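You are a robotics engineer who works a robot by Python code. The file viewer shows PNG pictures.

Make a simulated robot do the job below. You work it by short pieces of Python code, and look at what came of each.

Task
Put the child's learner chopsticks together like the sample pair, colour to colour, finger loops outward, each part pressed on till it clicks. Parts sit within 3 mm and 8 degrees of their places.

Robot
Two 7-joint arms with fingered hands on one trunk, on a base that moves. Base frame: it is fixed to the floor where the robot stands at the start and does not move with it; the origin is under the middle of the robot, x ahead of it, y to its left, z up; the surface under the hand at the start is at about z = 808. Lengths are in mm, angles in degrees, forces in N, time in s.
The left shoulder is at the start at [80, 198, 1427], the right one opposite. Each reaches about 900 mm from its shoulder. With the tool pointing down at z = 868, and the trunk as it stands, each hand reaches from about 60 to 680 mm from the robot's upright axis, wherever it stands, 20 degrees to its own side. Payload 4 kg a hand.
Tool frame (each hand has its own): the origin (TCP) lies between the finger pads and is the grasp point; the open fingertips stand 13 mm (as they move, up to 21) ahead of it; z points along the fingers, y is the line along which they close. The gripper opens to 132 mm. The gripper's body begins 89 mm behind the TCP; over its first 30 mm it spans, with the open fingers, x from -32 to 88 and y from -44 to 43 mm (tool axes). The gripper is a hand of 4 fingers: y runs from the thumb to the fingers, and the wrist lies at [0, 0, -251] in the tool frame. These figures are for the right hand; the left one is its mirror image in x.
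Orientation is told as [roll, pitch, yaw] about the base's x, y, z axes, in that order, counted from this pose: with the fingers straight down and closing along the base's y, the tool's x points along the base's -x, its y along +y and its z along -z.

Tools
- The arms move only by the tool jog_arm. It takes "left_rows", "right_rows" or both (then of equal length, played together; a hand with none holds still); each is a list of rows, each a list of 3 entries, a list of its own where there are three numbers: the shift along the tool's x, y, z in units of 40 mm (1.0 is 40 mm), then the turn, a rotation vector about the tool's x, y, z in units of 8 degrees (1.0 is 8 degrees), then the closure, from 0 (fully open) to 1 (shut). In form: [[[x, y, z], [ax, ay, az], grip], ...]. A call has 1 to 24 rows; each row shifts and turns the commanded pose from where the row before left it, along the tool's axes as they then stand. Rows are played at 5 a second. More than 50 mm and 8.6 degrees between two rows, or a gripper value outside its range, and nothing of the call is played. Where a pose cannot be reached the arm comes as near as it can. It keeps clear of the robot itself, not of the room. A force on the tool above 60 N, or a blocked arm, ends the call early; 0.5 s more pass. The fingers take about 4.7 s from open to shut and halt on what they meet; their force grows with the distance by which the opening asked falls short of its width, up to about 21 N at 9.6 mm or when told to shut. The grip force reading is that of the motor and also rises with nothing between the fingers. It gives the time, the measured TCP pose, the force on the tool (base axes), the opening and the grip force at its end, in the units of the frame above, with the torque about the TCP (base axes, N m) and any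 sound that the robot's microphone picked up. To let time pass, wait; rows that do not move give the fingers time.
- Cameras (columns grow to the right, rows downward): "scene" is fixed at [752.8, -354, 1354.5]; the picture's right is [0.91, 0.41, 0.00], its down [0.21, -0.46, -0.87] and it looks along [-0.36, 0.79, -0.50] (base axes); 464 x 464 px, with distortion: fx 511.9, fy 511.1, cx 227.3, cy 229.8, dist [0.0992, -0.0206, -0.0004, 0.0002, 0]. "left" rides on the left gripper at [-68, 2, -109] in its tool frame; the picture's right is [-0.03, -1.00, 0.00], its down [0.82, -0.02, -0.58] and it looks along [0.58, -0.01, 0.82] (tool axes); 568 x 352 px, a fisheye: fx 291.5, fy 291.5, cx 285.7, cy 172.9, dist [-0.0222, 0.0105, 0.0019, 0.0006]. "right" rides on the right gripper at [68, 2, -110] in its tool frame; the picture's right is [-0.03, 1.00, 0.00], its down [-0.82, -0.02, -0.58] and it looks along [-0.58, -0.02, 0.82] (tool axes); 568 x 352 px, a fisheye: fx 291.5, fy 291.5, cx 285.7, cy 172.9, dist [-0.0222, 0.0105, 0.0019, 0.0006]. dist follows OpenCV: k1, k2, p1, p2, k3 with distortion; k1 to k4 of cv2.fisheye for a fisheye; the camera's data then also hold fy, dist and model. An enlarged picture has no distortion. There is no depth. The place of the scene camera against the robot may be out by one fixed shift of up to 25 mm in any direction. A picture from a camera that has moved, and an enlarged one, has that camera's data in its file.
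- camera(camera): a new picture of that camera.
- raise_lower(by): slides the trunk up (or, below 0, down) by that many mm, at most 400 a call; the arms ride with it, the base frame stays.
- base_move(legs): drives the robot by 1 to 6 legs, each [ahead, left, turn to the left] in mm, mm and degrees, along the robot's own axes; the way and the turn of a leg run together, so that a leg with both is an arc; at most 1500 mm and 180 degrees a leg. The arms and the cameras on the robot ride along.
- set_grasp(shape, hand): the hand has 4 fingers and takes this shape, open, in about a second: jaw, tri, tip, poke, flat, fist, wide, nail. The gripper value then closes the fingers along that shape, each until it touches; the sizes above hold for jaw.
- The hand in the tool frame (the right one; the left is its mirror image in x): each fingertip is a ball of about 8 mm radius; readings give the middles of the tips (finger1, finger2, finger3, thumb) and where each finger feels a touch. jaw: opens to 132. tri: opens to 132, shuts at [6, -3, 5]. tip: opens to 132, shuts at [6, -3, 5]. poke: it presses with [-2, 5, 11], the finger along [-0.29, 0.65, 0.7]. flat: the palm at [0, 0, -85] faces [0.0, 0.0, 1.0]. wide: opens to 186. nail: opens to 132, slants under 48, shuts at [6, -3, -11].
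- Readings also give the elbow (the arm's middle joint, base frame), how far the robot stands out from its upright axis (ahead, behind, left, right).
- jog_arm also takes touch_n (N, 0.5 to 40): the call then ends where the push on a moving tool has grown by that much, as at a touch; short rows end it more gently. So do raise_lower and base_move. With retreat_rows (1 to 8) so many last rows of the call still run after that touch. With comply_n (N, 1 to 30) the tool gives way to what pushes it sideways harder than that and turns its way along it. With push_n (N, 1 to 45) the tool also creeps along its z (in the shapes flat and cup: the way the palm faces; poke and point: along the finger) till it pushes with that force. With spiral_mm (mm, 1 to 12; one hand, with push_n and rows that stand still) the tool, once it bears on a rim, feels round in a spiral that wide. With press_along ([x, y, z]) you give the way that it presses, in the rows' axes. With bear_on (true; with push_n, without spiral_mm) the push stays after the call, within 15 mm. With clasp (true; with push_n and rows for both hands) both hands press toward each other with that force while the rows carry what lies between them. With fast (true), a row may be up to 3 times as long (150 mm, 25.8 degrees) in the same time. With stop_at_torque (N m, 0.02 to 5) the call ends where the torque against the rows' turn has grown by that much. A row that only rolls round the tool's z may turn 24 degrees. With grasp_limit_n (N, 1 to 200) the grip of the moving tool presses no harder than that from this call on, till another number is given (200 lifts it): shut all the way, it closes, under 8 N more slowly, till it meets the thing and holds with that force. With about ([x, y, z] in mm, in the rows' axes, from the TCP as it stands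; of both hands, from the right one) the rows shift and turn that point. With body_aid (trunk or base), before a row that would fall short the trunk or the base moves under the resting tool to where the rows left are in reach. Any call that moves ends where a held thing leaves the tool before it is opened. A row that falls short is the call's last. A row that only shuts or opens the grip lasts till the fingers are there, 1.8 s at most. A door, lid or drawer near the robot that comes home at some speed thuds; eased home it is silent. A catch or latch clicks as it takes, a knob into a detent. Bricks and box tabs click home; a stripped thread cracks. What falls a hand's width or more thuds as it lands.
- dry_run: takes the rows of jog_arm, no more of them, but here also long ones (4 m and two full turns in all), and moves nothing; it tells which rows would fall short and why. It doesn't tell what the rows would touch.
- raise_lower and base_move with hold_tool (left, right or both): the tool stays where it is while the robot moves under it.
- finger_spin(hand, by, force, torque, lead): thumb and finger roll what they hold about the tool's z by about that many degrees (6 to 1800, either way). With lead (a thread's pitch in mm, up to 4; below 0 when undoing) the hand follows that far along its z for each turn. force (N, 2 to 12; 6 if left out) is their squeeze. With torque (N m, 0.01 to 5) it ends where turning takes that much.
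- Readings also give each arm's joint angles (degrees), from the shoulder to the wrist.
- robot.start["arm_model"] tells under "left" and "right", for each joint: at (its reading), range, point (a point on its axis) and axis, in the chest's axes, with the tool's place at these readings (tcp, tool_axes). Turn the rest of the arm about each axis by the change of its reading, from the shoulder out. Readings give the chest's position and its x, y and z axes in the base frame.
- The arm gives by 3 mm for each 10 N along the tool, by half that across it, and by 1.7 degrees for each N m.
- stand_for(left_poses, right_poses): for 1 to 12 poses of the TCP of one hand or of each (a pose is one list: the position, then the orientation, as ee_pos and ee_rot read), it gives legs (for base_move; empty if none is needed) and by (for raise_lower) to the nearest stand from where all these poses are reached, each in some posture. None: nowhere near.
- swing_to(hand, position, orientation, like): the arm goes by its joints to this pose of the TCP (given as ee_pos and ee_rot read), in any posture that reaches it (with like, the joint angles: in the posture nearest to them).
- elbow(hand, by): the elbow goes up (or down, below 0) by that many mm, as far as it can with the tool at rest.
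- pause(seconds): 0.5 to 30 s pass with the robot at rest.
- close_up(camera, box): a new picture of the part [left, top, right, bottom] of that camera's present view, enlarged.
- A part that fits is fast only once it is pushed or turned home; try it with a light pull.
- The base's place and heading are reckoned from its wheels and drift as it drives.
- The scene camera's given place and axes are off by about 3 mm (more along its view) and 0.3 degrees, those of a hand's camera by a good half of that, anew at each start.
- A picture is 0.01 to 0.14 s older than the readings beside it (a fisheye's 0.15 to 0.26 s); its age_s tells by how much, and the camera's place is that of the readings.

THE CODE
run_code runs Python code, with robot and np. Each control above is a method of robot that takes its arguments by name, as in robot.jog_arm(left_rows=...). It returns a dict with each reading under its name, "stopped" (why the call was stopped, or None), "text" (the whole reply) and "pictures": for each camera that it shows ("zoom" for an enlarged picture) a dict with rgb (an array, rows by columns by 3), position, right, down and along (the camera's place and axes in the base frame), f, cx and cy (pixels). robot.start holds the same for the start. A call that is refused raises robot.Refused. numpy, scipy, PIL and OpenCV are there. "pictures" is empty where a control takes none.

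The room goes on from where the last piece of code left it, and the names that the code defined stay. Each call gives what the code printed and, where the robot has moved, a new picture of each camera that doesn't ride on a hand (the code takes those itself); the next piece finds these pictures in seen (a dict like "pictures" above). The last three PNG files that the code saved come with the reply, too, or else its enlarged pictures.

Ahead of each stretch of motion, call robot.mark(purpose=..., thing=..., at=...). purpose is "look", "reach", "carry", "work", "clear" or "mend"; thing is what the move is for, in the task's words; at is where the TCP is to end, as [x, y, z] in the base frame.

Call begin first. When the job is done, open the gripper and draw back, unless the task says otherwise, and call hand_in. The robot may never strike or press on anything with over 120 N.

Request:
begin()

```text
The code runs in /workdir/runs/start0.
t: 0.0
left_ee_pos: [319.1, 377.8, 1020.6]
left_ee_rot: [-0.1, 0.0, -0.1]
left_ft_force: [0.1, 0.7, 0.2]
left_torque: [-0.01, -0.04, -0.01]
left_opening: 131.9
left_finger_force: 0.0
left_shape: jaw
left_fingertips: [[-18.2, 73.9, 5.4], [18.1, 74.4, 5.2], [17.3, -74.6, 4.8], [-18.0, -74.8, 5.1]]
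left_joint angles: [37.1, -40.0, 70.2, 85.9, 112.4, 156.8, 165.2]
left_elbow: [87.0, 204.2, 1172.8]
right_ee_pos: [453.4, 74.3, 1021.4]
right_ee_rot: [-0.1, -0.1, -0.1]
right_ft_force: [0.5, 0.0, 0.0]
right_torque: [-0.01, -0.01, 0.03]
right_opening: 131.9
right_finger_force: 0.0
right_shape: jaw
right_fingertips: [[18.2, 73.9, 5.2], [-17.9, 73.4, 4.0], [-17.9, -73.3, 4.9], [17.9, -73.6, 5.3]]
right_joint angles: [-35.9, 7.4, 39.6, 69.0, 112.7, 156.3, 58.7]
right_elbow: [214.9, -98.5, 1170.3]
trunk travel left (down, up): [-836.0, 4.0]
robot x, y, heading: [1.9, 6.6, -0.1]
stands out: [512.0, 275.0, 461.0, 291.0]
chest position: [1.9, 1.2, 1425.9]
chest axes: [[1.0, 0.0, -0.0015], [0.0, 1.0, -0.001], [0.0015, 0.001, 1.0]]
at 0 s; pictures: scene
```

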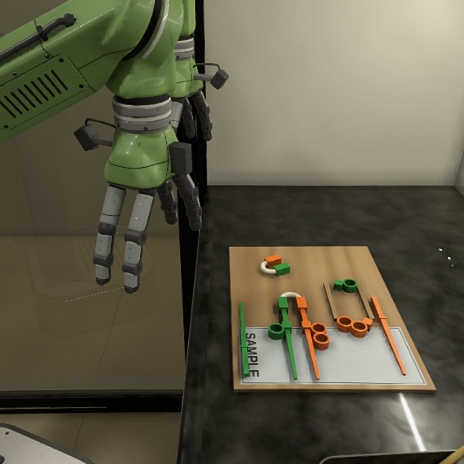

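```python
from PIL import Image
import json
print({k:v for k,v in robot.start.items() if k not in('pictures','text')})
def save(p,name): Image.fromarray(np.asarray(p['rgb']).astype('uint8')).save(name)
r=robot.close_up(camera='scene',box=[220,220,440,400]); z0=r['pictures']['zoom']; save(z0,'a.png')
print({k:v for k,v in z0.items() if k!='rgb'}, z0['rgb'].shape)
r=robot.camera(camera='right'); pr=r['pictures']['right']; save(pr,'b.png')
r=robot.camera(camera='left'); pl=r['pictures']['left']; save(pl,'c.png')
print({k:v for k,v in pr.items() if k!='rgb'})
```

```text
{'stopped': None, 't': 0.0, 'left_ee_pos': [319.1, 377.8, 1020.6], 'left_ee_rot': [-0.1, 0.0, -0.1], 'left_ft_force': [0.1, 0.7, 0.2], 'left_torque': [-0.01, -0.04, -0.01], 'left_opening': 131.9, 'left_finger_force': 0.0, 'left_shape': 'jaw', 'left_fingertips': [[-18.2, 73.9, 5.4], [18.1, 74.4, 5.2], [17.3, -74.6, 4.8], [-18.0, -74.8, 5.1]], 'left_joint angles': [37.1, -40.0, 70.2, 85.9, 112.4, 156.8, 165.2], 'left_elbow': [87.0, 204.2, 1172.8], 'right_ee_pos': [453.4, 74.3, 1021.4], 'right_ee_rot': [-0.1, -0.1, -0.1], 'right_ft_force': [0.5, 0.0, 0.0], 'right_torque': [-0.01, -0.01, 0.03], 'right_opening': 131.9, 'right_finger_force': 0.0, 'right_shape': 'jaw', 'right_fingertips': [[18.2, 73.9, 5.2], [-17.9, 73.4, 4.0], [-17.9, -73.3, 4.9], [17.9, -73.6, 5.3]], 'right_joint angles': [-35.9, 7.4, 39.6, 69.0, 112.7, 156.3, 58.7], 'right_elbow': [214.9, -98.5, 1170.3], 'trunk travel left (down, up)': [-836.0, 4.0], 'robot x, y, heading': [1.9, 6.6, -0.1], 'stands out': [512.0, 275.0, 461.0, 291.0], 'chest position': [1.9, 1.2, 1425.9], 'chest axes': [[1.0, 0.0, -0.0015], [0.0, 1.0, -0.001], [0.0015, 0.001, 1.0]], 'arm_model': {'left': {'at': [37.13, -40.04, 70.24, 85.86, 112.37, 156.76, 165.23], 'range': [[-107.0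, 107.0], [-66.0, 124.0], [-26.0, 95.0], [2.0, 147.0], [-164.0, 164.0], [-164.0, 164.0], [-172.0, 172.0]], 'point': [[77.7, 196.0, 100.5], [77.8, 196.1, 0.5], [-8.1, 131.0, -128.3], [84.3, 200.9, -255.1], [166.8, 263.4, -244.4], [315.3, 375.8, -152.9], [315.4, 375.9, -222.9]], 'axis': [[-0.0015, -0.001, 1.0], [0.6036, -0.7973, 0.0001], [0.6036, -0.7973, 0.0001], [0.6036, -0.7973, 0.0001], [-0.7155, -0.5418, -0.4411], [-0.8385, -0.2213, 0.498], [-0.0023, -0.0011, 1.0]], 'slides': [False, False, False, False, False, False, False], 'tcp': [315.9, 376.1, -404.2], 'tool_axes': [[-1.0, 0.0001, -0.0023], [0.0001, 1.0, 0.0011], [0.0023, 0.0011, -1.0]]}, 'right': {'at': [-35.93, 7.41, 39.56, 68.97, 112.75, 156.3, 58.69], 'range': [[-107.0, 107.0], [-66.0, 124.0], [-26.0, 95.0], [2.0, 147.0], [-164.0, 164.0], [-164.0, 164.0], [-172.0, 172.0]], 'point': [[77.7, -199.1, 100.1], [77.8, -199.0, 0.1], [95.6, -186.1, -166.4], [215.0, -99.5, -254.4], [298.9, -38.8, -244.0], [449.8, 70.6, -152.9], [450.0, 70.7, -222.9]], 'axis': [[0.0015, 0.001, -1.0], [0.5868, -0.8097, 0.0001], [0.5868, -0.8097, 0.0001], [0.5868, -0.8097, 0.0001], [0.7275, 0.5273, 0.439], [0.4513, 0.7405, -0.498], [0.0024, 0.0015, -1.0]], 'slides': [False, False, False, False, False, False, False], 'tcp': [450.4, 71.0, -404.2], 'tool_axes': [[-1.0, 0.0002, -0.0024], [0.0002, 1.0, 0.0015], [0.0024, 0.0015, -1.0]]}}}
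{'position': array([ 752.8, -354. , 1354.5]), 'right': array([0.91  , 0.4146, 0.    ]), 'down': array([ 0.2077, -0.4558, -0.8655]), 'along': array([-0.3589,  0.7876, -0.5009]), 'f': 1096.5, 'cx': 15.6, 'cy': 61.6, 'age_s': 0.111} (464, 464, 3)
{'position': array([ 385.1,   76.3, 1130.5]), 'right': array([0.0264, 0.9997, 0.    ]), 'down': array([ 0.8163, -0.0215,  0.5772]), 'along': array([ 0.577 , -0.0153, -0.8166]), 'f': 291.5, 'cx': 285.7, 'cy': 172.9, 'fy': 291.5, 'dist': array([-0.0222,  0.0105,  0.0019,  0.0006]), 'model': 'fisheye', 'age_s': 0.183}
at 0 s; pictures: a.png, b.png, c.png
```

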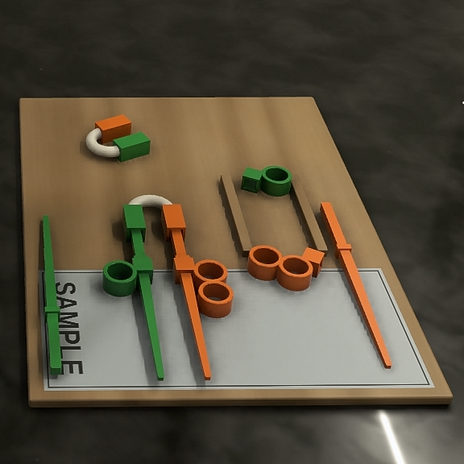

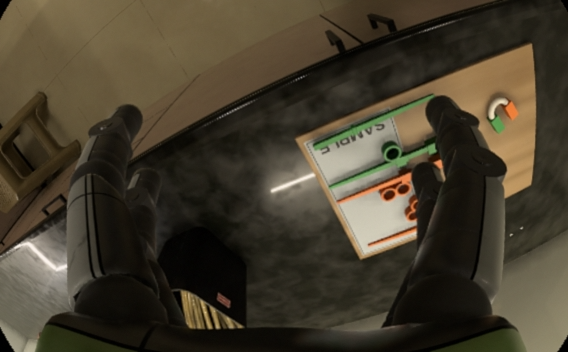

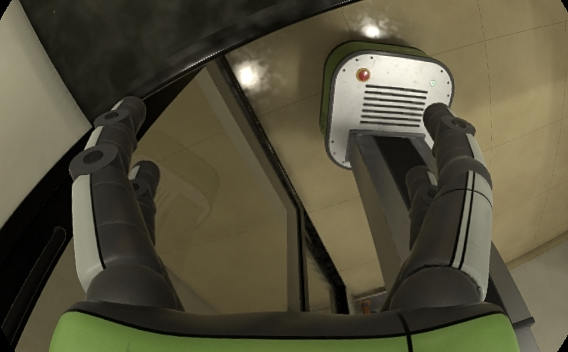

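```python
def zoom(cam,box,name=None,up=2):
    r=robot.close_up(camera=cam,box=box); z=r['pictures']['zoom']
    if name:
        im=Image.fromarray(np.asarray(z['rgb']).astype('uint8')); im=im.resize((im.width*up,im.height*up),Image.LANCZOS); im.save(name)
    return z
zA=zoom('scene',[245,240,315,310],'a.png')
zB=zoom('scene',[312,270,390,348],'b.png')
zC=zoom('scene',[255,285,340,370],'c.png')
for z in (zA,zB,zC): print(z['f'],z['cx'],z['cy'],z['rgb'].shape)
```

```text
3397.0 -116.9 -67.7 (464, 464, 3)
3058.4 -500.1 -238.2 (464, 464, 3)
2807.9 -150.7 -301.4 (464, 464, 3)
at 0 s; pictures: a.png, b.png, c.png
```

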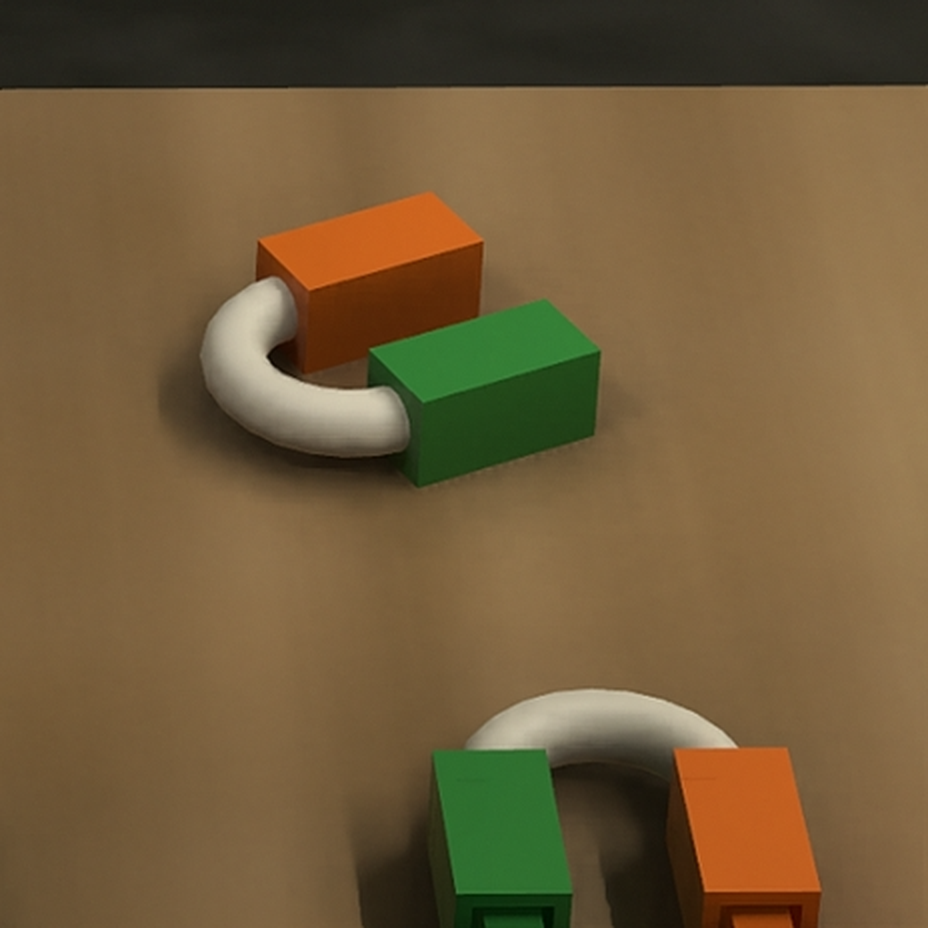

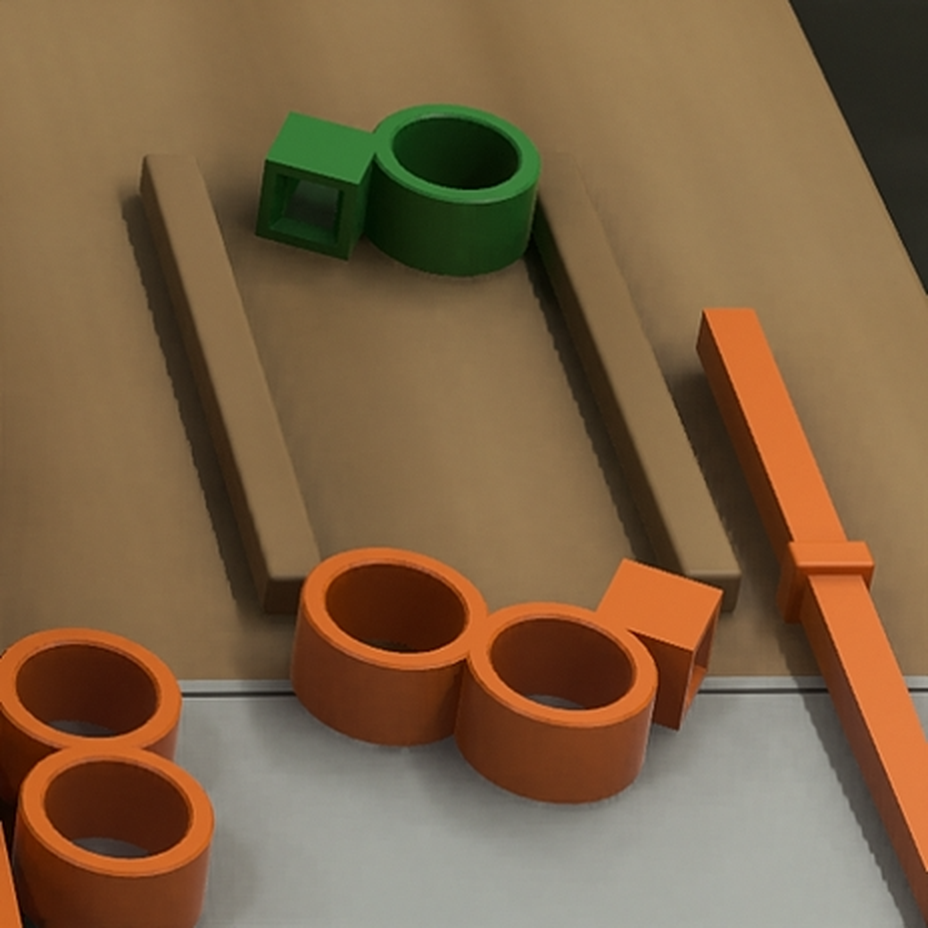

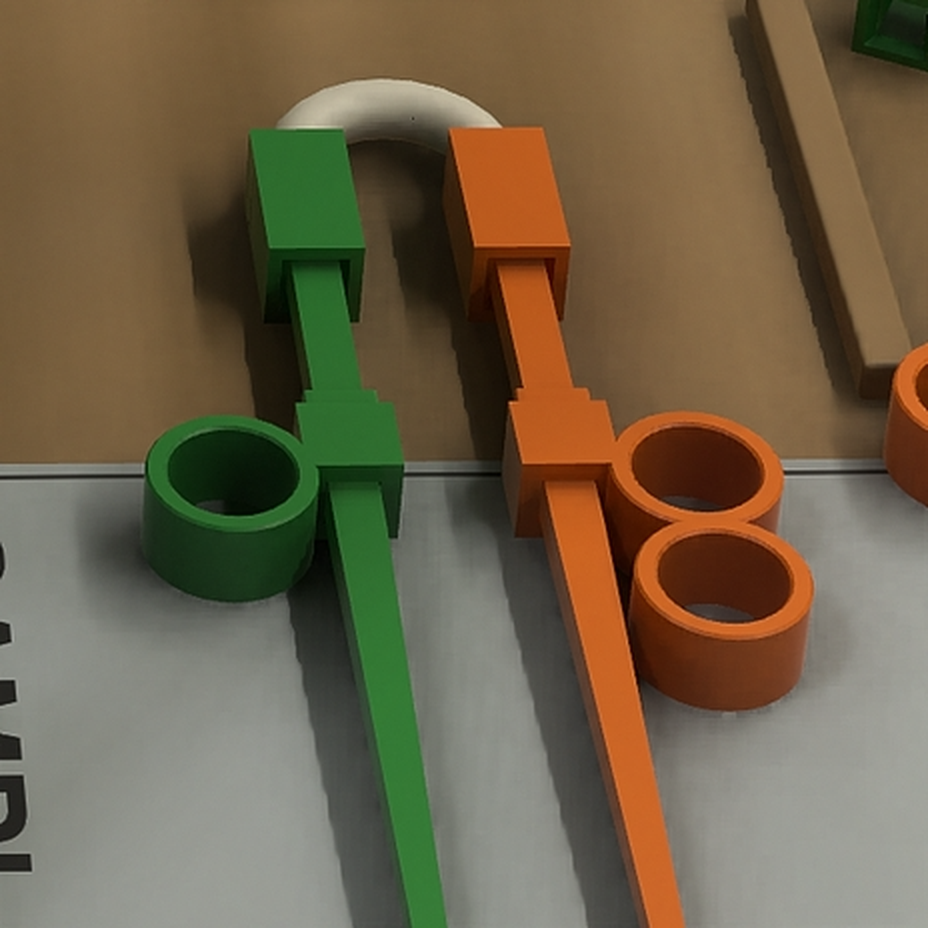

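```python
zD=zoom('scene',[215,295,315,395],'a.png')
zE=zoom('scene',[345,290,445,395],'b.png')
zF=zoom('right',[290,60,520,290],'c.png')
for z in (zD,zE,zF): print(z['f'],z['cx'],z['cy'],z['rgb'].shape)
print({k:v for k,v in zF.items() if k!='rgb'})
```

```text
2385.1 57.3 -301.4 (464, 464, 3)
2286.0 -504.7 -264.6 (464, 464, 3)
502.7 -7.7 277.8 (568, 568, 3)
{'position': array([ 385.1,   76.3, 1130.5]), 'right': array([0.0264, 0.9997, 0.    ]), 'down': array([ 0.8163, -0.0215,  0.5772]), 'along': array([ 0.577 , -0.0153, -0.8166]), 'f': 502.7, 'cx': -7.7, 'cy': 277.8, 'age_s': 0.183}
at 0 s; pictures: a.png, b.png, c.png
```

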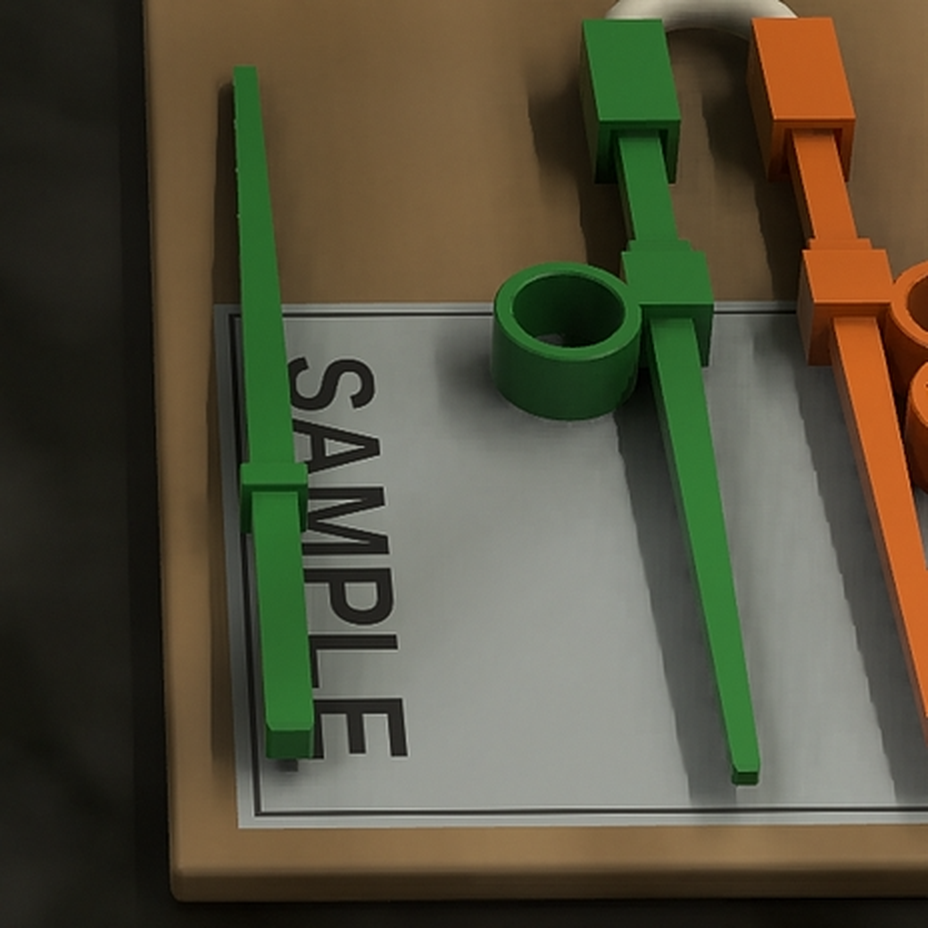

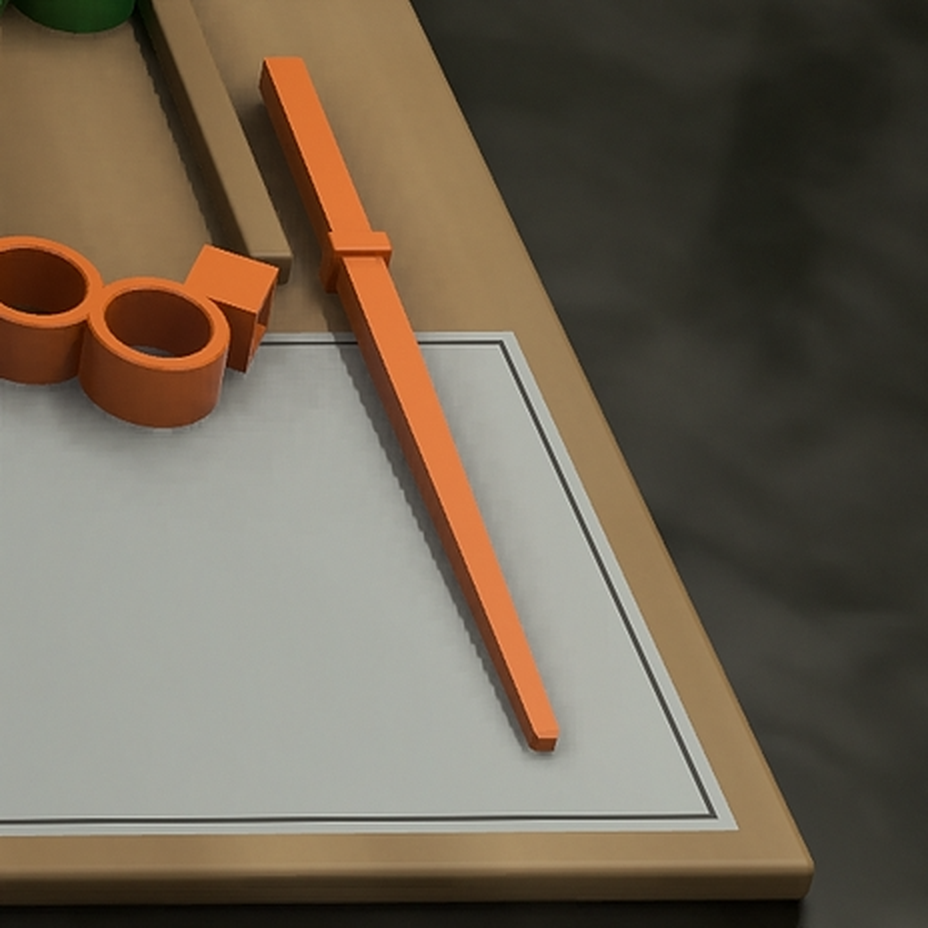

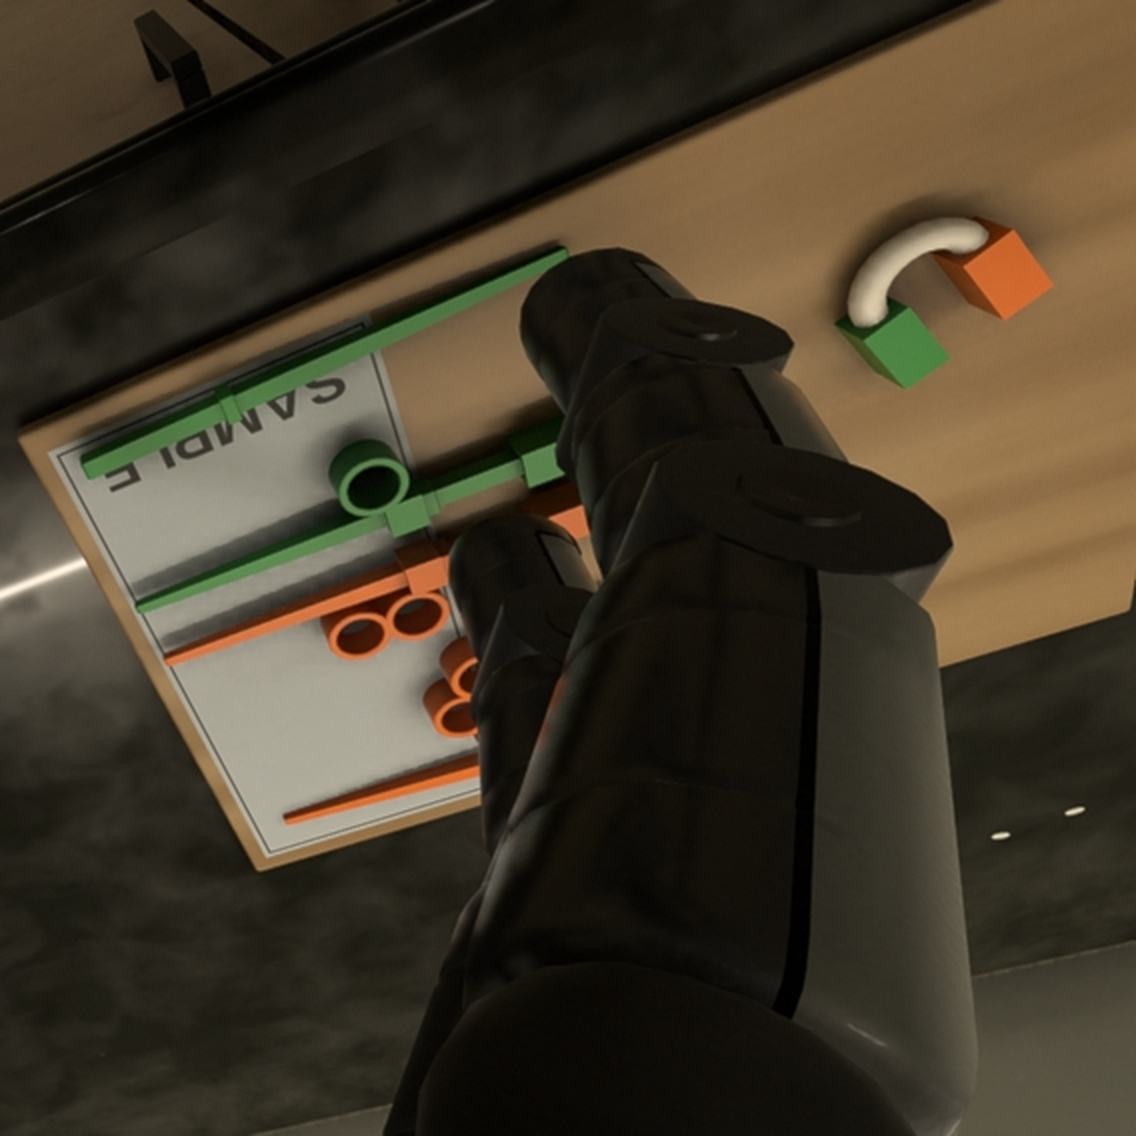

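```python
import cv2
from scipy.optimize import least_squares
from scipy.spatial.transform import Rotation as Rot
np.set_printoptions(precision=2,suppress=True,linewidth=150)
def ray(p,u,v,up=1):
    # u,v in (upsampled) picture px
    u=(u+0.5)/up-0.5; v=(v+0.5)/up-0.5
    if p.get('dist') is not None and 'model' in p:
        K=np.array([[p['f'],0,p['cx']],[0,p.get('fy',p['f']),p['cy']],[0,0,1]])
        pt=np.array([[[u,v]]],float)
        if p['model']=='fisheye': x,y=cv2.fisheye.undistortPoints(pt,K,np.array(p['dist']))[0,0]
        else: x,y=cv2.undistortPoints(pt,K,np.array(p['dist']))[0,0]
    else:
        x=(u-p['cx'])/p['f']; y=(v-p['cy'])/p['f']
    d=np.array(p['along'])+x*np.array(p['right'])+y*np.array(p['down'])
    return np.array(p['position'],float),d/np.linalg.norm(d)
def onz(p,u,v,z,up=1,sh=0):
    o,d=ray(p,u,v,up); o=o+sh; return o+d*(z-o[2])/d[2]
def tri(rays):
    A=np.zeros((3,3));b=np.zeros(3)
    for o,d in rays:
        M=np.eye(3)-np.outer(d,d);A+=M;b+=M@o
    X=np.linalg.solve(A,b)
    return X,[np.linalg.norm(np.cross(X-o,d)) for o,d in rays]
pairs={'card_nl':((zD,238,828),(zF,48,455)),'card_nr':((zE,738,829),(zF,268,857)),'card_fl':((zD,215,304),(zF,370,314)),
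'sg_tip':((zD,746,772),(zF,138,609)),'o_tip':((zE,545,740),(zF,285,821)),'g_butt':((zD,290,729),(zF,86,470)),
'hinge_o1':((zA,431,192),(zF,1053,285)),'hinge_o2':((zA,484,241),(zF,1005,320)),'hinge_g2':((zA,601,350),(zF,906,389)),'hinge_g1':((zA,546,299),(zF,949,357)),
'ring_g':((zC,233,466),(zF,374,485)),'ring_o2':((zC,724,578),(zF,359,635)),'ring_o1':((zC,696,461),(zF,418,615))}
for k,(a,b) in pairs.items():
    print(k,*tri([ray(*a,up=2),ray(*b,up=2)]), onz(*b,820,up=2), onz(*a,820,up=2))
```

```text
card_nl [561.2   97.49 828.75] [np.float64(5.7879828661126735), np.float64(5.787982866112755)] [561.38  93.84 820.  ] [560.78 111.05 820.  ]
card_nr [785.85 204.81 824.68] [np.float64(5.7329000563841666), np.float64(5.732900056384175)] [784.76 201.47 820.  ] [788.4  217.69 820.  ]
card_fl [513.24 199.63 828.34] [np.float64(6.296089618426947), np.float64(6.2960896184268424)] [512.   197.37 820.  ] [511.49 216.13 820.  ]
sg_tip [626.36 132.27 833.76] [np.float64(6.209426353385968), np.float64(6.209426353385971)] [631.52 129.85 820.  ] [625.48 152.62 820.  ]
o_tip [756.39 207.96 827.81] [np.float64(5.8441807427317505), np.float64(5.844180742731549)] [758.88 205.84 820.  ] [758.58 224.47 820.  ]
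g_butt [563.37 110.43 836.63] [np.float64(6.350852705442697), np.float64(6.350852705442738)] [567.86 107.45 820.  ] [560.17 132.37 820.  ]
hinge_o1 [505.3  403.86 836.69] [np.float64(6.753839240225326), np.float64(6.753839240225406)] [508.03 412.38 820.  ] [496.73 440.25 820.  ]
hinge_o2 [516.18 395.08 836.88] [np.float64(6.629072385817456), np.float64(6.629072385817273)] [519.48 403.67 820.  ] [508.01 431.17 820.  ]
hinge_g2 [539.28 375.97 837.07] [np.float64(6.717150413176072), np.float64(6.717150413176013)] [543.5  383.88 820.  ] [532.1  411.63 820.  ]
hinge_g1 [528.52 384.56 836.86] [np.float64(6.919437771855277), np.float64(6.919437771855132)] [532.08 392.3  820.  ] [520.95 420.63 820.  ]
ring_g [570.71 209.45 839.51] [np.float64(7.161677859950175), np.float64(7.161677859950011)] [576.84 211.35 820.  ] [565.78 240.54 820.  ]
ring_o2 [638.2  217.15 838.14] [np.float64(6.733652069675018), np.float64(6.7336520696750615)] [647.12 219.13 820.  ] [636.03 246.77 820.  ]
ring_o1 [628.58 237.4  838.78] [np.float64(6.912347173614144), np.float64(6.912347173614201)] [637.45 240.47 820.  ] [625.74 269.04 820.  ]
at 0 s; pictures: none, as the robot has not moved
```

```python
def fitshift(zc):
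    def res(s):
        out=[]
        for k,(a,b) in pairs.items():
            o,d=ray(*a,up=2); o2,d2=ray(*b,up=2)
            n=np.cross(d,d2);n/=np.linalg.norm(n)
            out.append((o+s-o2)@n)
            if k.startswith('card'):
                X,_=tri([(o+s,d),(o2,d2)]); out.append(X[2]-zc)
        return out
    s=least_squares(res,np.zeros(3)); return s.x,s.fun
for zc in (814,818,820,824):
    s,f=fitshift(zc); print(zc,s,np.linalg.norm(s),np.abs(f).max())
s,f=fitshift(820)
for k,(a,b) in pairs.items():
    o,d=ray(*a,up=2)
    print(k,tri([(o+s,d),ray(*b,up=2)])[0])
# board edge thickness
print(onz(zE,600,868,820,2,s),onz(zE,600,901,808,2,s),onz(zE,600,901,810,2,s))
for uv in [(20,98),(313,97),(452,397),(29,399)]: print(onz(z0,*uv,820,1,s))
sc=robot.start['pictures']['scene']; print({k:v for k,v in sc.items() if k!='rgb'})
for uv in [(207,186),(192,330),(178,460),(458,186),(325,460)]: print(uv,onz(sc,*uv,808,1,s))
im=Image.fromarray(sc['rgb']).resize((1160,1160),Image.LANCZOS); im.save('a.png')
Image.fromarray(pr['rgb']).resize((1136,704),Image.LANCZOS).point(lambda x:255*(x/255)**0.6).save('b.png')
Image.fromarray(pl['rgb']).resize((1136,704),Image.LANCZOS).point(lambda x:255*(x/255)**0.6).save('c.png')
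```

```text
814 [  3.44 -17.52  -4.94] 18.522787653579638 1.8242498447503888
818 [ -1.25 -11.86  -7.71] 14.198245201025536 1.8011940056443463
820 [-3.6  -9.03 -9.09] 13.30831815959274 1.7896673663712346
824 [ -8.29  -3.37 -11.86] 14.85596040611599 1.7666113296791524
card_nl [560.8   93.66 820.74]
card_nr [784.59 200.95 819.27]
card_fl [512.   197.37 820.02]
sg_tip [625.79 128.51 827.03]
o_tip [755.14 204.15 822.34]
g_butt [562.9  106.76 828.81]
hinge_o1 [503.31 399.44 832.14]
hinge_o2 [514.19 390.76 832.25]
hinge_g2 [537.31 371.88 832.24]
hinge_g1 [526.55 380.4  832.09]
ring_g [569.6  206.47 832.63]
ring_o2 [637.03 213.69 832.13]
ring_o1 [627.28 233.98 832.87]
[766.21 182.26 820.  ] [767.51 187.91 808.  ] [767.44 185.86 810.  ]
[403.62 404.93 820.  ]
[644.51 516.56 820.  ]
[795.05 195.01 820.  ]
[554.8   83.76 820.  ]
{'position': array([ 752.8, -354. , 1354.5]), 'right': array([0.91, 0.41, 0.  ]), 'down': array([ 0.21, -0.46, -0.87]), 'along': array([-0.36,  0.79, -0.5 ]), 'f': 511.9, 'cx': 227.3, 'cy': 229.8, 'fy': 511.1, 'dist': array([ 0.1 , -0.02, -0.  ,  0.  ,  0.  ]), 'model': 'radial', 'age_s': 0.111}
(207, 186) [229.5  657.14 808.  ]
(192, 330) [443.68 174.54 808.  ]
(178, 460) [534.41 -30.37 808.  ]
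(458, 186) [781.7  903.44 808.  ]
(325, 460) [689.96  41.27 808.  ]
at 0 s; pictures: a.png, b.png, c.png
```

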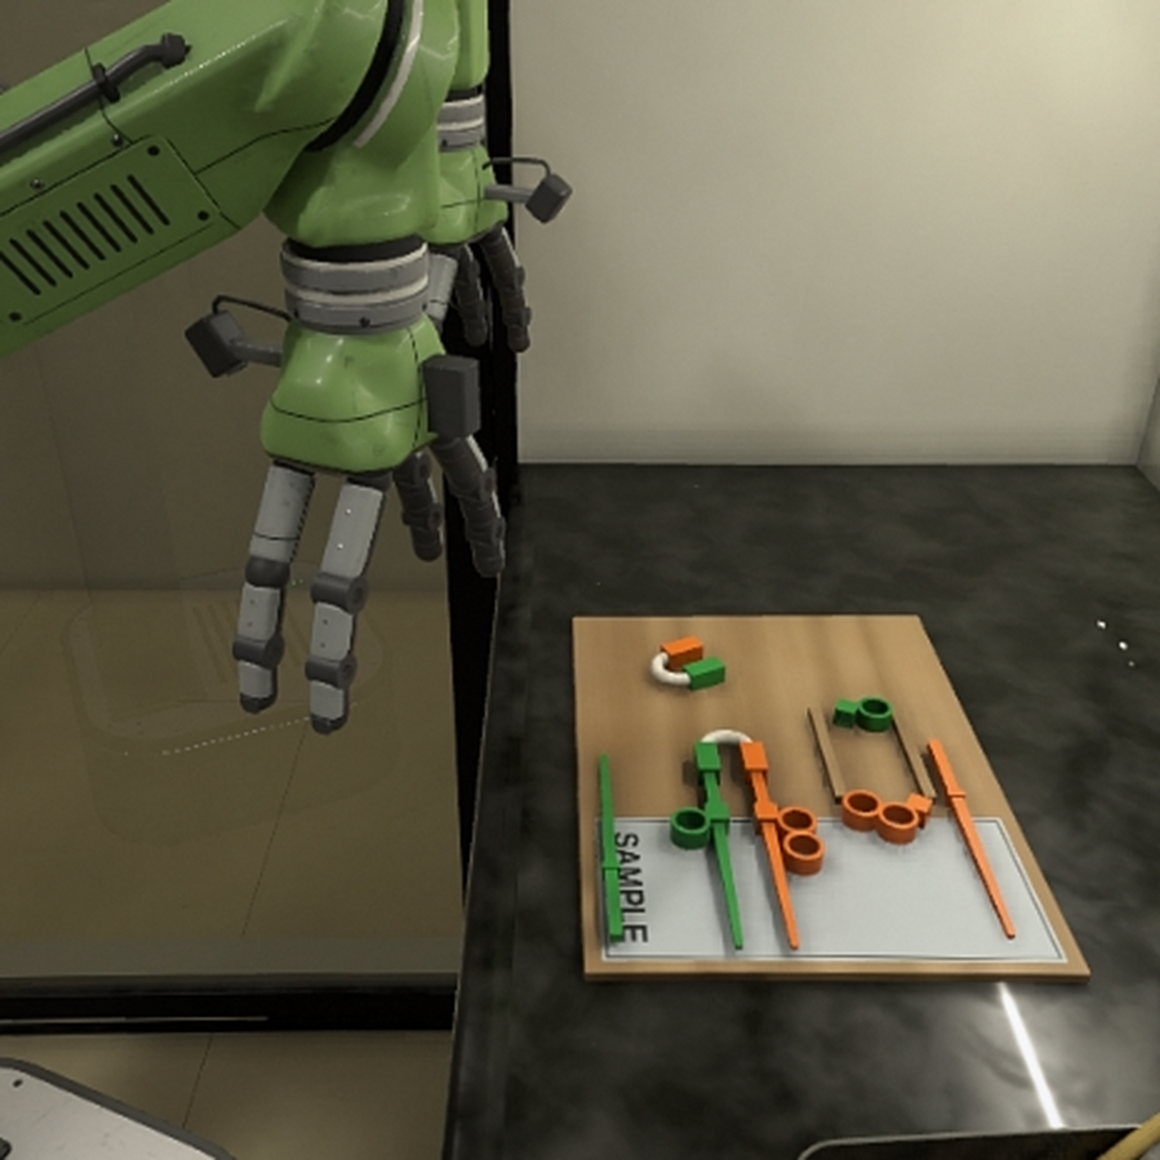

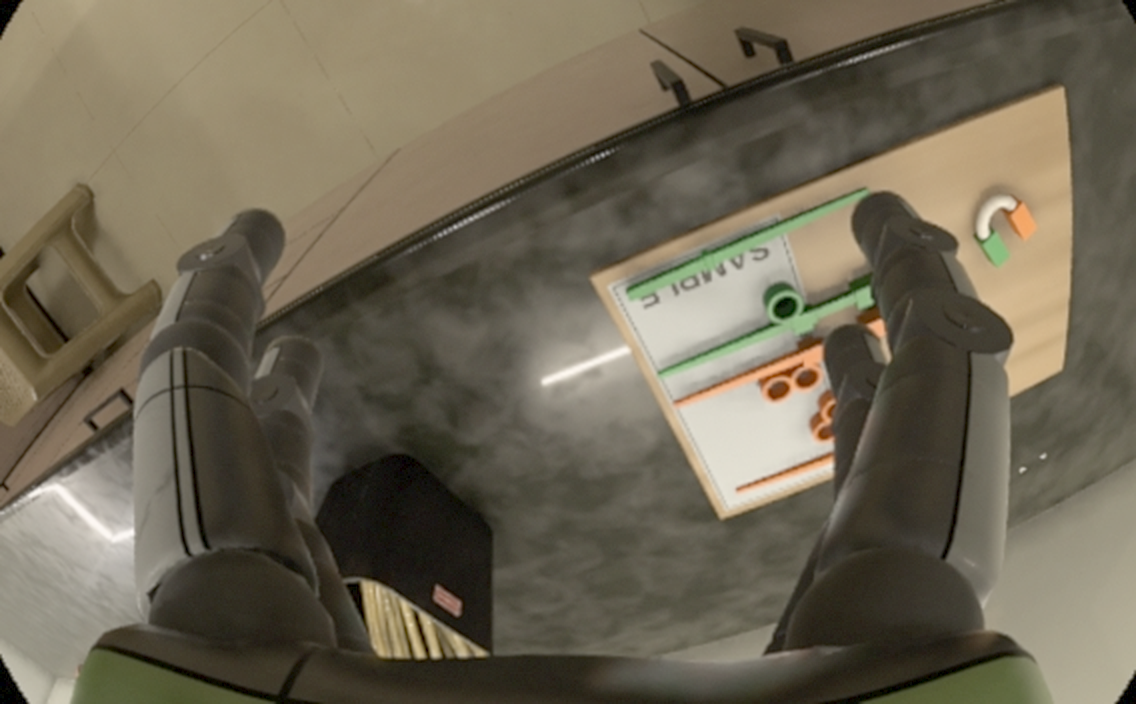

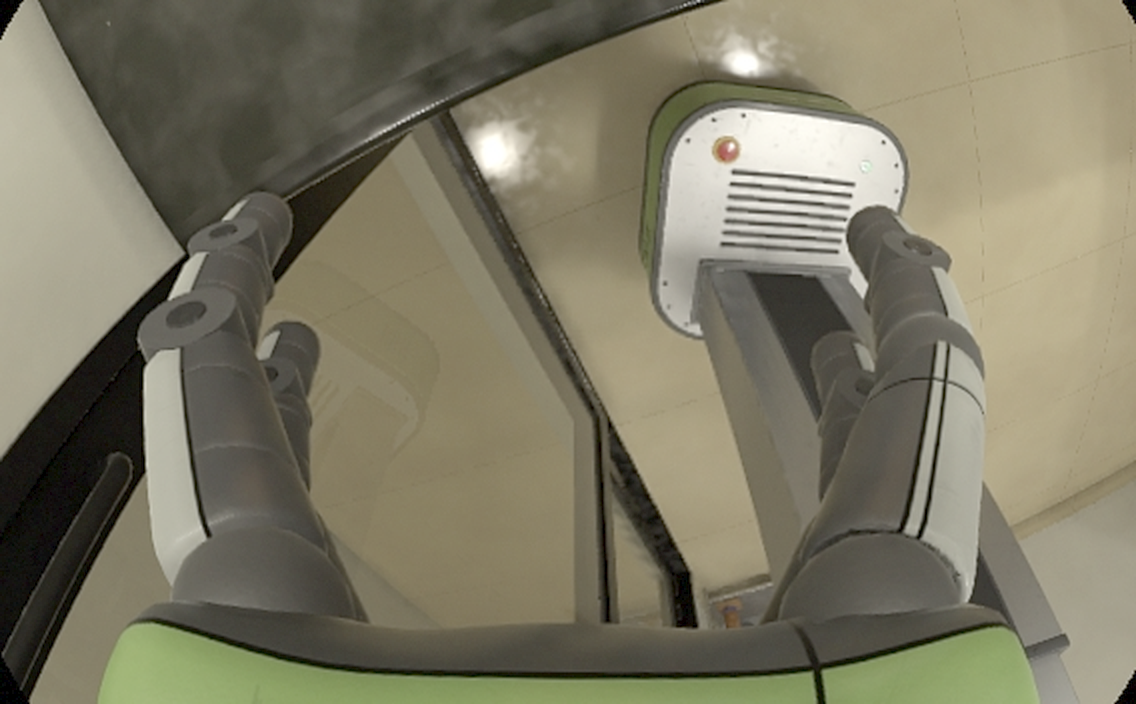

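```python
zG=zoom('scene',[80,215,160,295],'a.png')
zH=zoom('scene',[145,160,225,240],'b.png')
zI=zoom('scene',[60,60,240,300],'c.png')
```

```text
at 0 s; pictures: a.png, b.png, c.png
```

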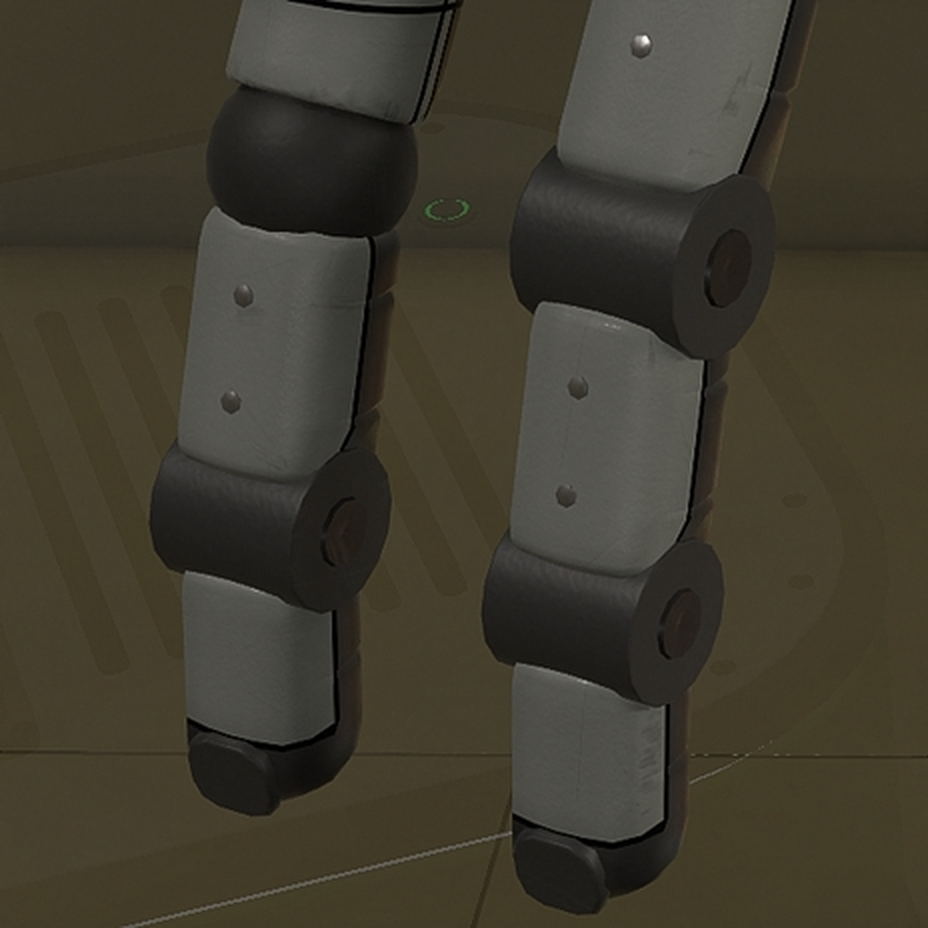

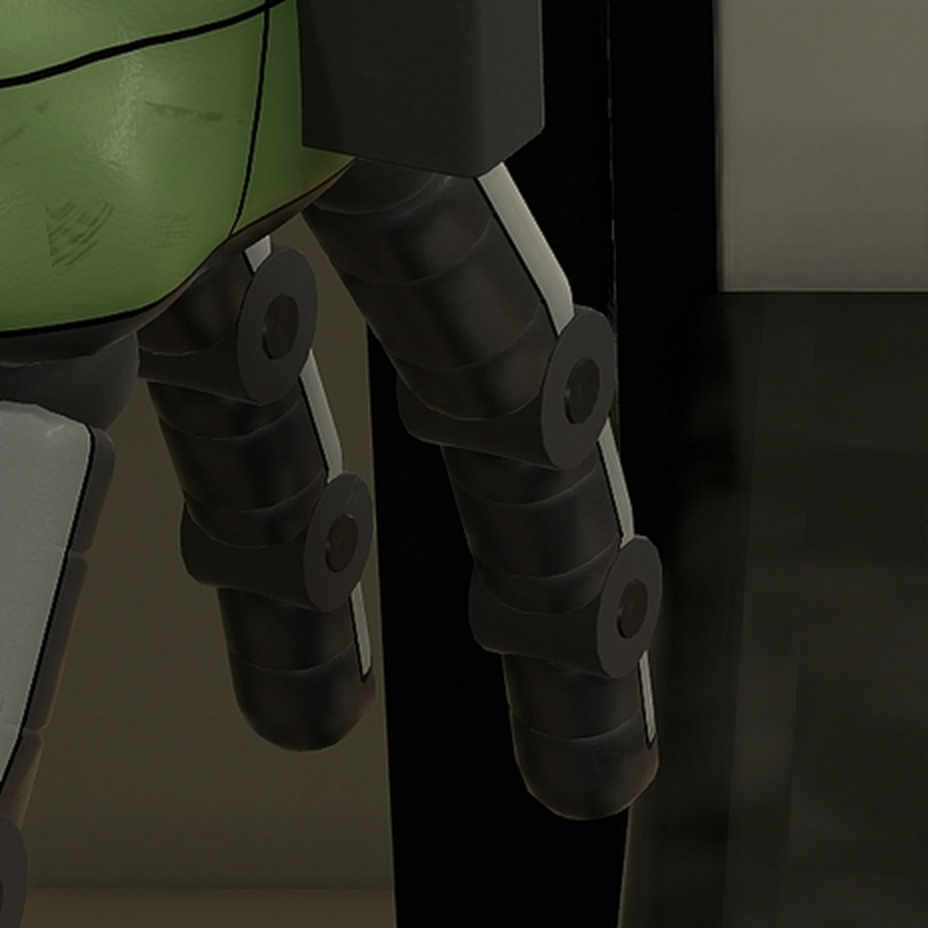

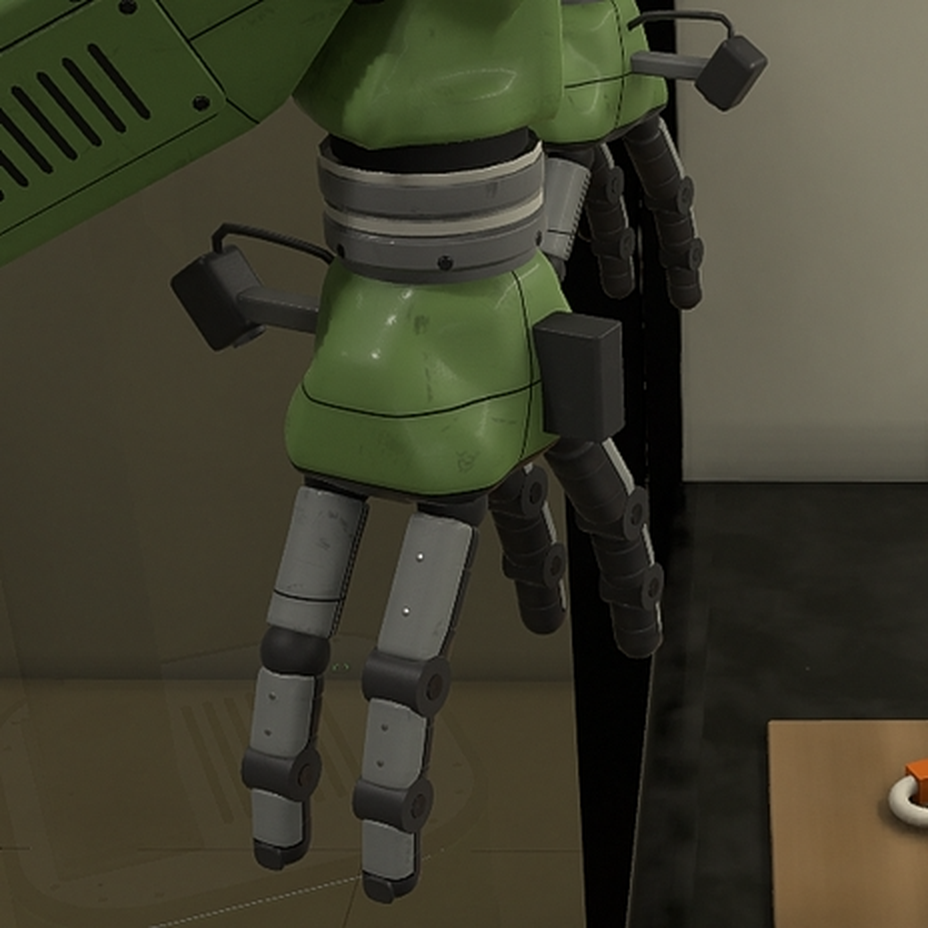

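```python
R0=np.diag([-1.,1,-1])
def Rof(rpy): return Rot.from_euler('xyz',rpy,degrees=True).as_matrix()@R0
def rpyof(R): return Rot.from_matrix(R@R0).as_euler('xyz',degrees=True)
def pose(r,h): return np.array(r[h+'_ee_pos'],float),Rof(r[h+'_ee_rot'])
def proj(p,X,up=1,sh=0,dR=np.eye(3)):
    d=dR.T@(np.array(X)-np.array(p['position'])-sh)
    x=d@p['right']/(d@p['along']);y=d@p['down']/(d@p['along'])
    return (np.array([p['f']*x+p['cx'],p['f']*y+p['cy']])+0.5)*up-0.5
st=robot.start
P,R=pose(st,'right'); tr=[P+R@np.array(t) for t in st['right_fingertips']]
P,R=pose(st,'left'); tl=[P+R@np.array(t) for t in st['left_fingertips']]
obs=[(zH,tr[0],(303,682)),(zH,tr[1],(585,748)),(zG,tr[2],(601,812)),(zG,tr[3],(275,715)),(zI,tl[0],(685,292)),(zI,tl[1],(618,282))]
def res(x):
    s=x[:3];dR=Rot.from_rotvec(np.radians(x[3:6])).as_matrix(); s2=x[6:9]; dR2=Rot.from_rotvec(np.radians(x[9:12])).as_matrix()
    out=[]
    for z,X,uv in obs:
        o,d=ray(z,*uv,up=2); out+=list(np.cross(X-o-s,dR@d)/0.7)
    for k,(a,b) in pairs.items():
        o,d=ray(*a,up=2); o2,d2=ray(*b,up=2); d=dR@d; d2=dR2@d2;o2=o2+s2
        n=np.cross(d,d2);n/=np.linalg.norm(n)
        out.append((o+s-o2)@n/0.5)
        if k.startswith('card'): out.append((tri([(o+s,d),(o2,d2)])[0][2]-x[12])/0.5)
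    return out+list(x[3:6]/0.3)+list(x[6:9]/1.7)+list(x[9:12]/0.17)
f=least_squares(res,np.r_[np.zeros(12),820]); print(f.x,f.fun, np.sqrt(np.diag(np.linalg.inv(f.jac.T@f.jac))))
SH=f.x[:3]; DR=Rot.from_rotvec(np.radians(f.x[3:6])).as_matrix(); ZB=f.x[12]
```

```text
[ -4.48  -9.31  -8.93   0.04  -0.38   0.08   1.71   0.99  -0.64  -0.07   0.02  -0.1  819.08] [-0.42  0.19  0.69 -1.29 -0.68  0.04  0.13 -0.4  -0.56  0.67  0.64  0.08  1.07  0.49 -0.11 -0.14  0.03  0.27  1.04  0.8   0.9  -0.02  1.01 -0.79
  0.38  0.89 -0.7   0.52  0.89  0.26 -0.42 -2.21 -1.05 -1.6   0.12 -1.27  0.26  1.01  0.58 -0.38 -0.39  0.14 -0.6 ] [2.58 1.94 3.08 0.15 0.16 0.09 1.18 1.37 1.17 0.13 0.13 0.14 2.11]
at 0 s; pictures: none, as the robot has not moved
```

```python
def fix(p):
    q=dict(p); q['position']=np.array(p['position'])+SH
    for k in('right','down','along'): q[k]=DR@np.array(p[k])
    return q
TH=np.degrees(np.arctan2(0.4146,0.91))
def Rz(a): return Rot.from_euler('z',a,degrees=True).as_matrix()
W=Rz(TH)
def ab(X): return W.T@X
def m(z,u,v,h): return ab(onz(fix(z),u,v,ZB+h,2))
def height(z,top,bot):
    B=onz(fix(z),*bot,ZB,2); o,d=ray(fix(z),*top,2)
    return tri([(o,d),(B,np.array([0,0,1.]))])[0][2]-ZB
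print('socket h',height(zA,(424,402),(419,487)),height(zA,(601,350),(595,434)),height(zC,(269,248),(266,322)))
print('sleeve h',height(zB,(359,182),(349,260)),height(zB,(695,650),(679,729)),height(zC,(523,465),(516,537)))
print('ring h',height(zB,(463,201),(455,275)),height(zC,(236,531),(233,601)))
print('rail h',height(zB,(269,579),(265,613)))
hs=13.2
print('hinge o',[m(zA,*uv,hs) for uv in [(258,240),(431,192),(484,241),(309,290)]])
print('hinge g',[m(zA,*uv,hs) for uv in [(370,349),(546,299),(601,350),(424,402)]])
print('s sock g',[m(zC,*uv,hs) for uv in [(250,129),(342,128),(365,248),(269,248)]])
print('s sock o',[m(zC,*uv,hs) for uv in [(449,128),(542,127),(571,246),(475,247)]])
print('s slv g',[m(zC,*uv,hs) for uv in [(296,403),(393,402),(405,465),(306,466)]])
print('s slv o',[m(zC,*uv,hs) for uv in [(509,402),(606,401),(621,463),(523,465)]])
print('s rings',[m(zC,*uv,hs) for uv in [(233,472),(696,466),(724,581),(146,472),(320,472),(167,472),(300,472)]])
print('s tips',m(zD,746,772,8.5),m(zD,733,772,8.5),m(zD,759,772,8.5))
print('slv g',[m(zB,*uv,hs) for uv in [(290,113),(383,134),(359,182),(265,160)]], m(zB,457,151,hs))
print('slv o',[m(zB,*uv,hs) for uv in [(624,558),(723,590),(695,650),(597,612)]], m(zB,562,663,hs),m(zB,394,607,hs))
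print('g stick',m(zD,245,67,4),m(zD,290,729,9.5),[m(zD,*uv,10) for uv in [(241,464),(305,463),(308,484),(243,485)]],m(zD,265,720,9.5),m(zD,314,720,9.5))
print('o stick',m(zE,546,738,4),m(zE,284,58,9.5),[m(zE,*uv,10) for uv in [(328,233),(385,232),(392,250),(334,251)]])
print('rails',[m(zB,*uv,6) for uv in [(145,155),(192,154),(269,579),(568,153),(741,575),(690,576)]])
print('board',[ab(onz(fix(z0),*uv,ZB)) for uv in [(20,98),(313,97),(452,397),(29,399)]])
zJ=zoom('scene',[325,272,365,302],'a.png')
zK=zoom('scene',[332,305,380,345],'b.png')
zL=zoom('scene',[228,340,268,385],'c.png')
```

```text
socket h 13.73288760168657 13.665516785527416 13.618815081401294
sleeve h 13.648202556639603 13.162523189964418 12.952349337672104
ring h 12.85993267083802 12.481022364696514
rail h 5.718119597470036
hinge o [array([599.95, 140.06, 832.28]), array([624.75, 152.45, 832.28]), array([631.01, 140.15, 832.28]), array([606.13, 127.79, 832.28])]
hinge g [array([613.35, 113.67, 832.28]), array([638.14, 125.95, 832.28]), array([644.32, 113.76, 832.28]), array([619.57, 101.3 , 832.28])]
s sock g [array([614.54,  26.39, 832.28]), array([628.26,  26.76, 832.28]), array([628.83,  -1.4 , 832.28]), array([614.95,  -1.53, 832.28])]
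s sock o [array([644.2 ,  26.92, 832.28]), array([658.08,  27.29, 832.28]), array([658.69,  -0.67, 832.28]), array([644.77,  -1.03, 832.28])]
s slv g [array([615.77, -35.56, 832.28]), array([629.31, -35.23, 832.28]), array([629.57, -48.38, 832.28]), array([615.96, -48.7 , 832.28])]
s slv o [array([645.48, -35.09, 832.28]), array([659.04, -34.76, 832.28]), array([659.31, -47.71, 832.28]), array([645.78, -48.24, 832.28])]
s rings [array([605.84, -50.02, 832.28]), array([669.53, -48.24, 832.28]), array([669.77, -71.28, 832.28]), array([593.92, -50.12, 832.28]), array([617.76, -49.92, 832.28]), array([596.79, -50.1 , 832.28]), array([615.02, -49.94, 832.28])]
s tips [ 624.13 -144.39  827.58] [ 622.24 -144.41  827.58] [ 626.01 -144.38  827.58]
slv g [array([717.66,  75.81, 832.28]), array([730.05,  70.81, 832.28]), array([724.42,  59.25, 832.28]), array([712.05,  64.37, 832.28])] [739.8   66.81 832.28]
slv o [array([743.22, -22.4 , 832.28]), array([754.55, -28.65, 832.28]), array([748.15, -40.38, 832.28]), array([737.32, -33.11, 832.28])] [730.66 -43.02 832.28] [711.44 -32.36 832.28]
g stick [555.49  24.04 823.08] [ 558.37 -137.5   828.58] [array([552.39, -82.61, 829.08]), array([562.36, -82.3 , 829.08]), array([562.67, -86.97, 829.08]), array([552.6 , -87.28, 829.08])] [ 554.77 -135.76  828.58] [ 561.93 -135.71  828.58]
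o stick [ 773.   -128.62  823.08] [771.56  35.3  828.58] [array([766.88, -15.35, 829.08]), array([776.97, -14.99, 829.08]), array([776.92, -19.84, 829.08]), array([766.71, -20.2 , 829.08])]
rails [array([697.49,  75.3 , 825.08]), array([704.31,  75.62, 825.08]), array([698.69, -18.38, 825.08]), array([758.69,  76.4 , 825.08]), array([760.79, -17.02, 825.08]), array([754.05, -17.29, 825.08])]
board [array([536.43, 199.  , 819.08]), array([802.42, 203.74, 819.08]), array([ 806.99, -151.19,  819.08]), array([ 541.34, -154.73,  819.08])]
at 0 s; pictures: a.png, b.png, c.png
```

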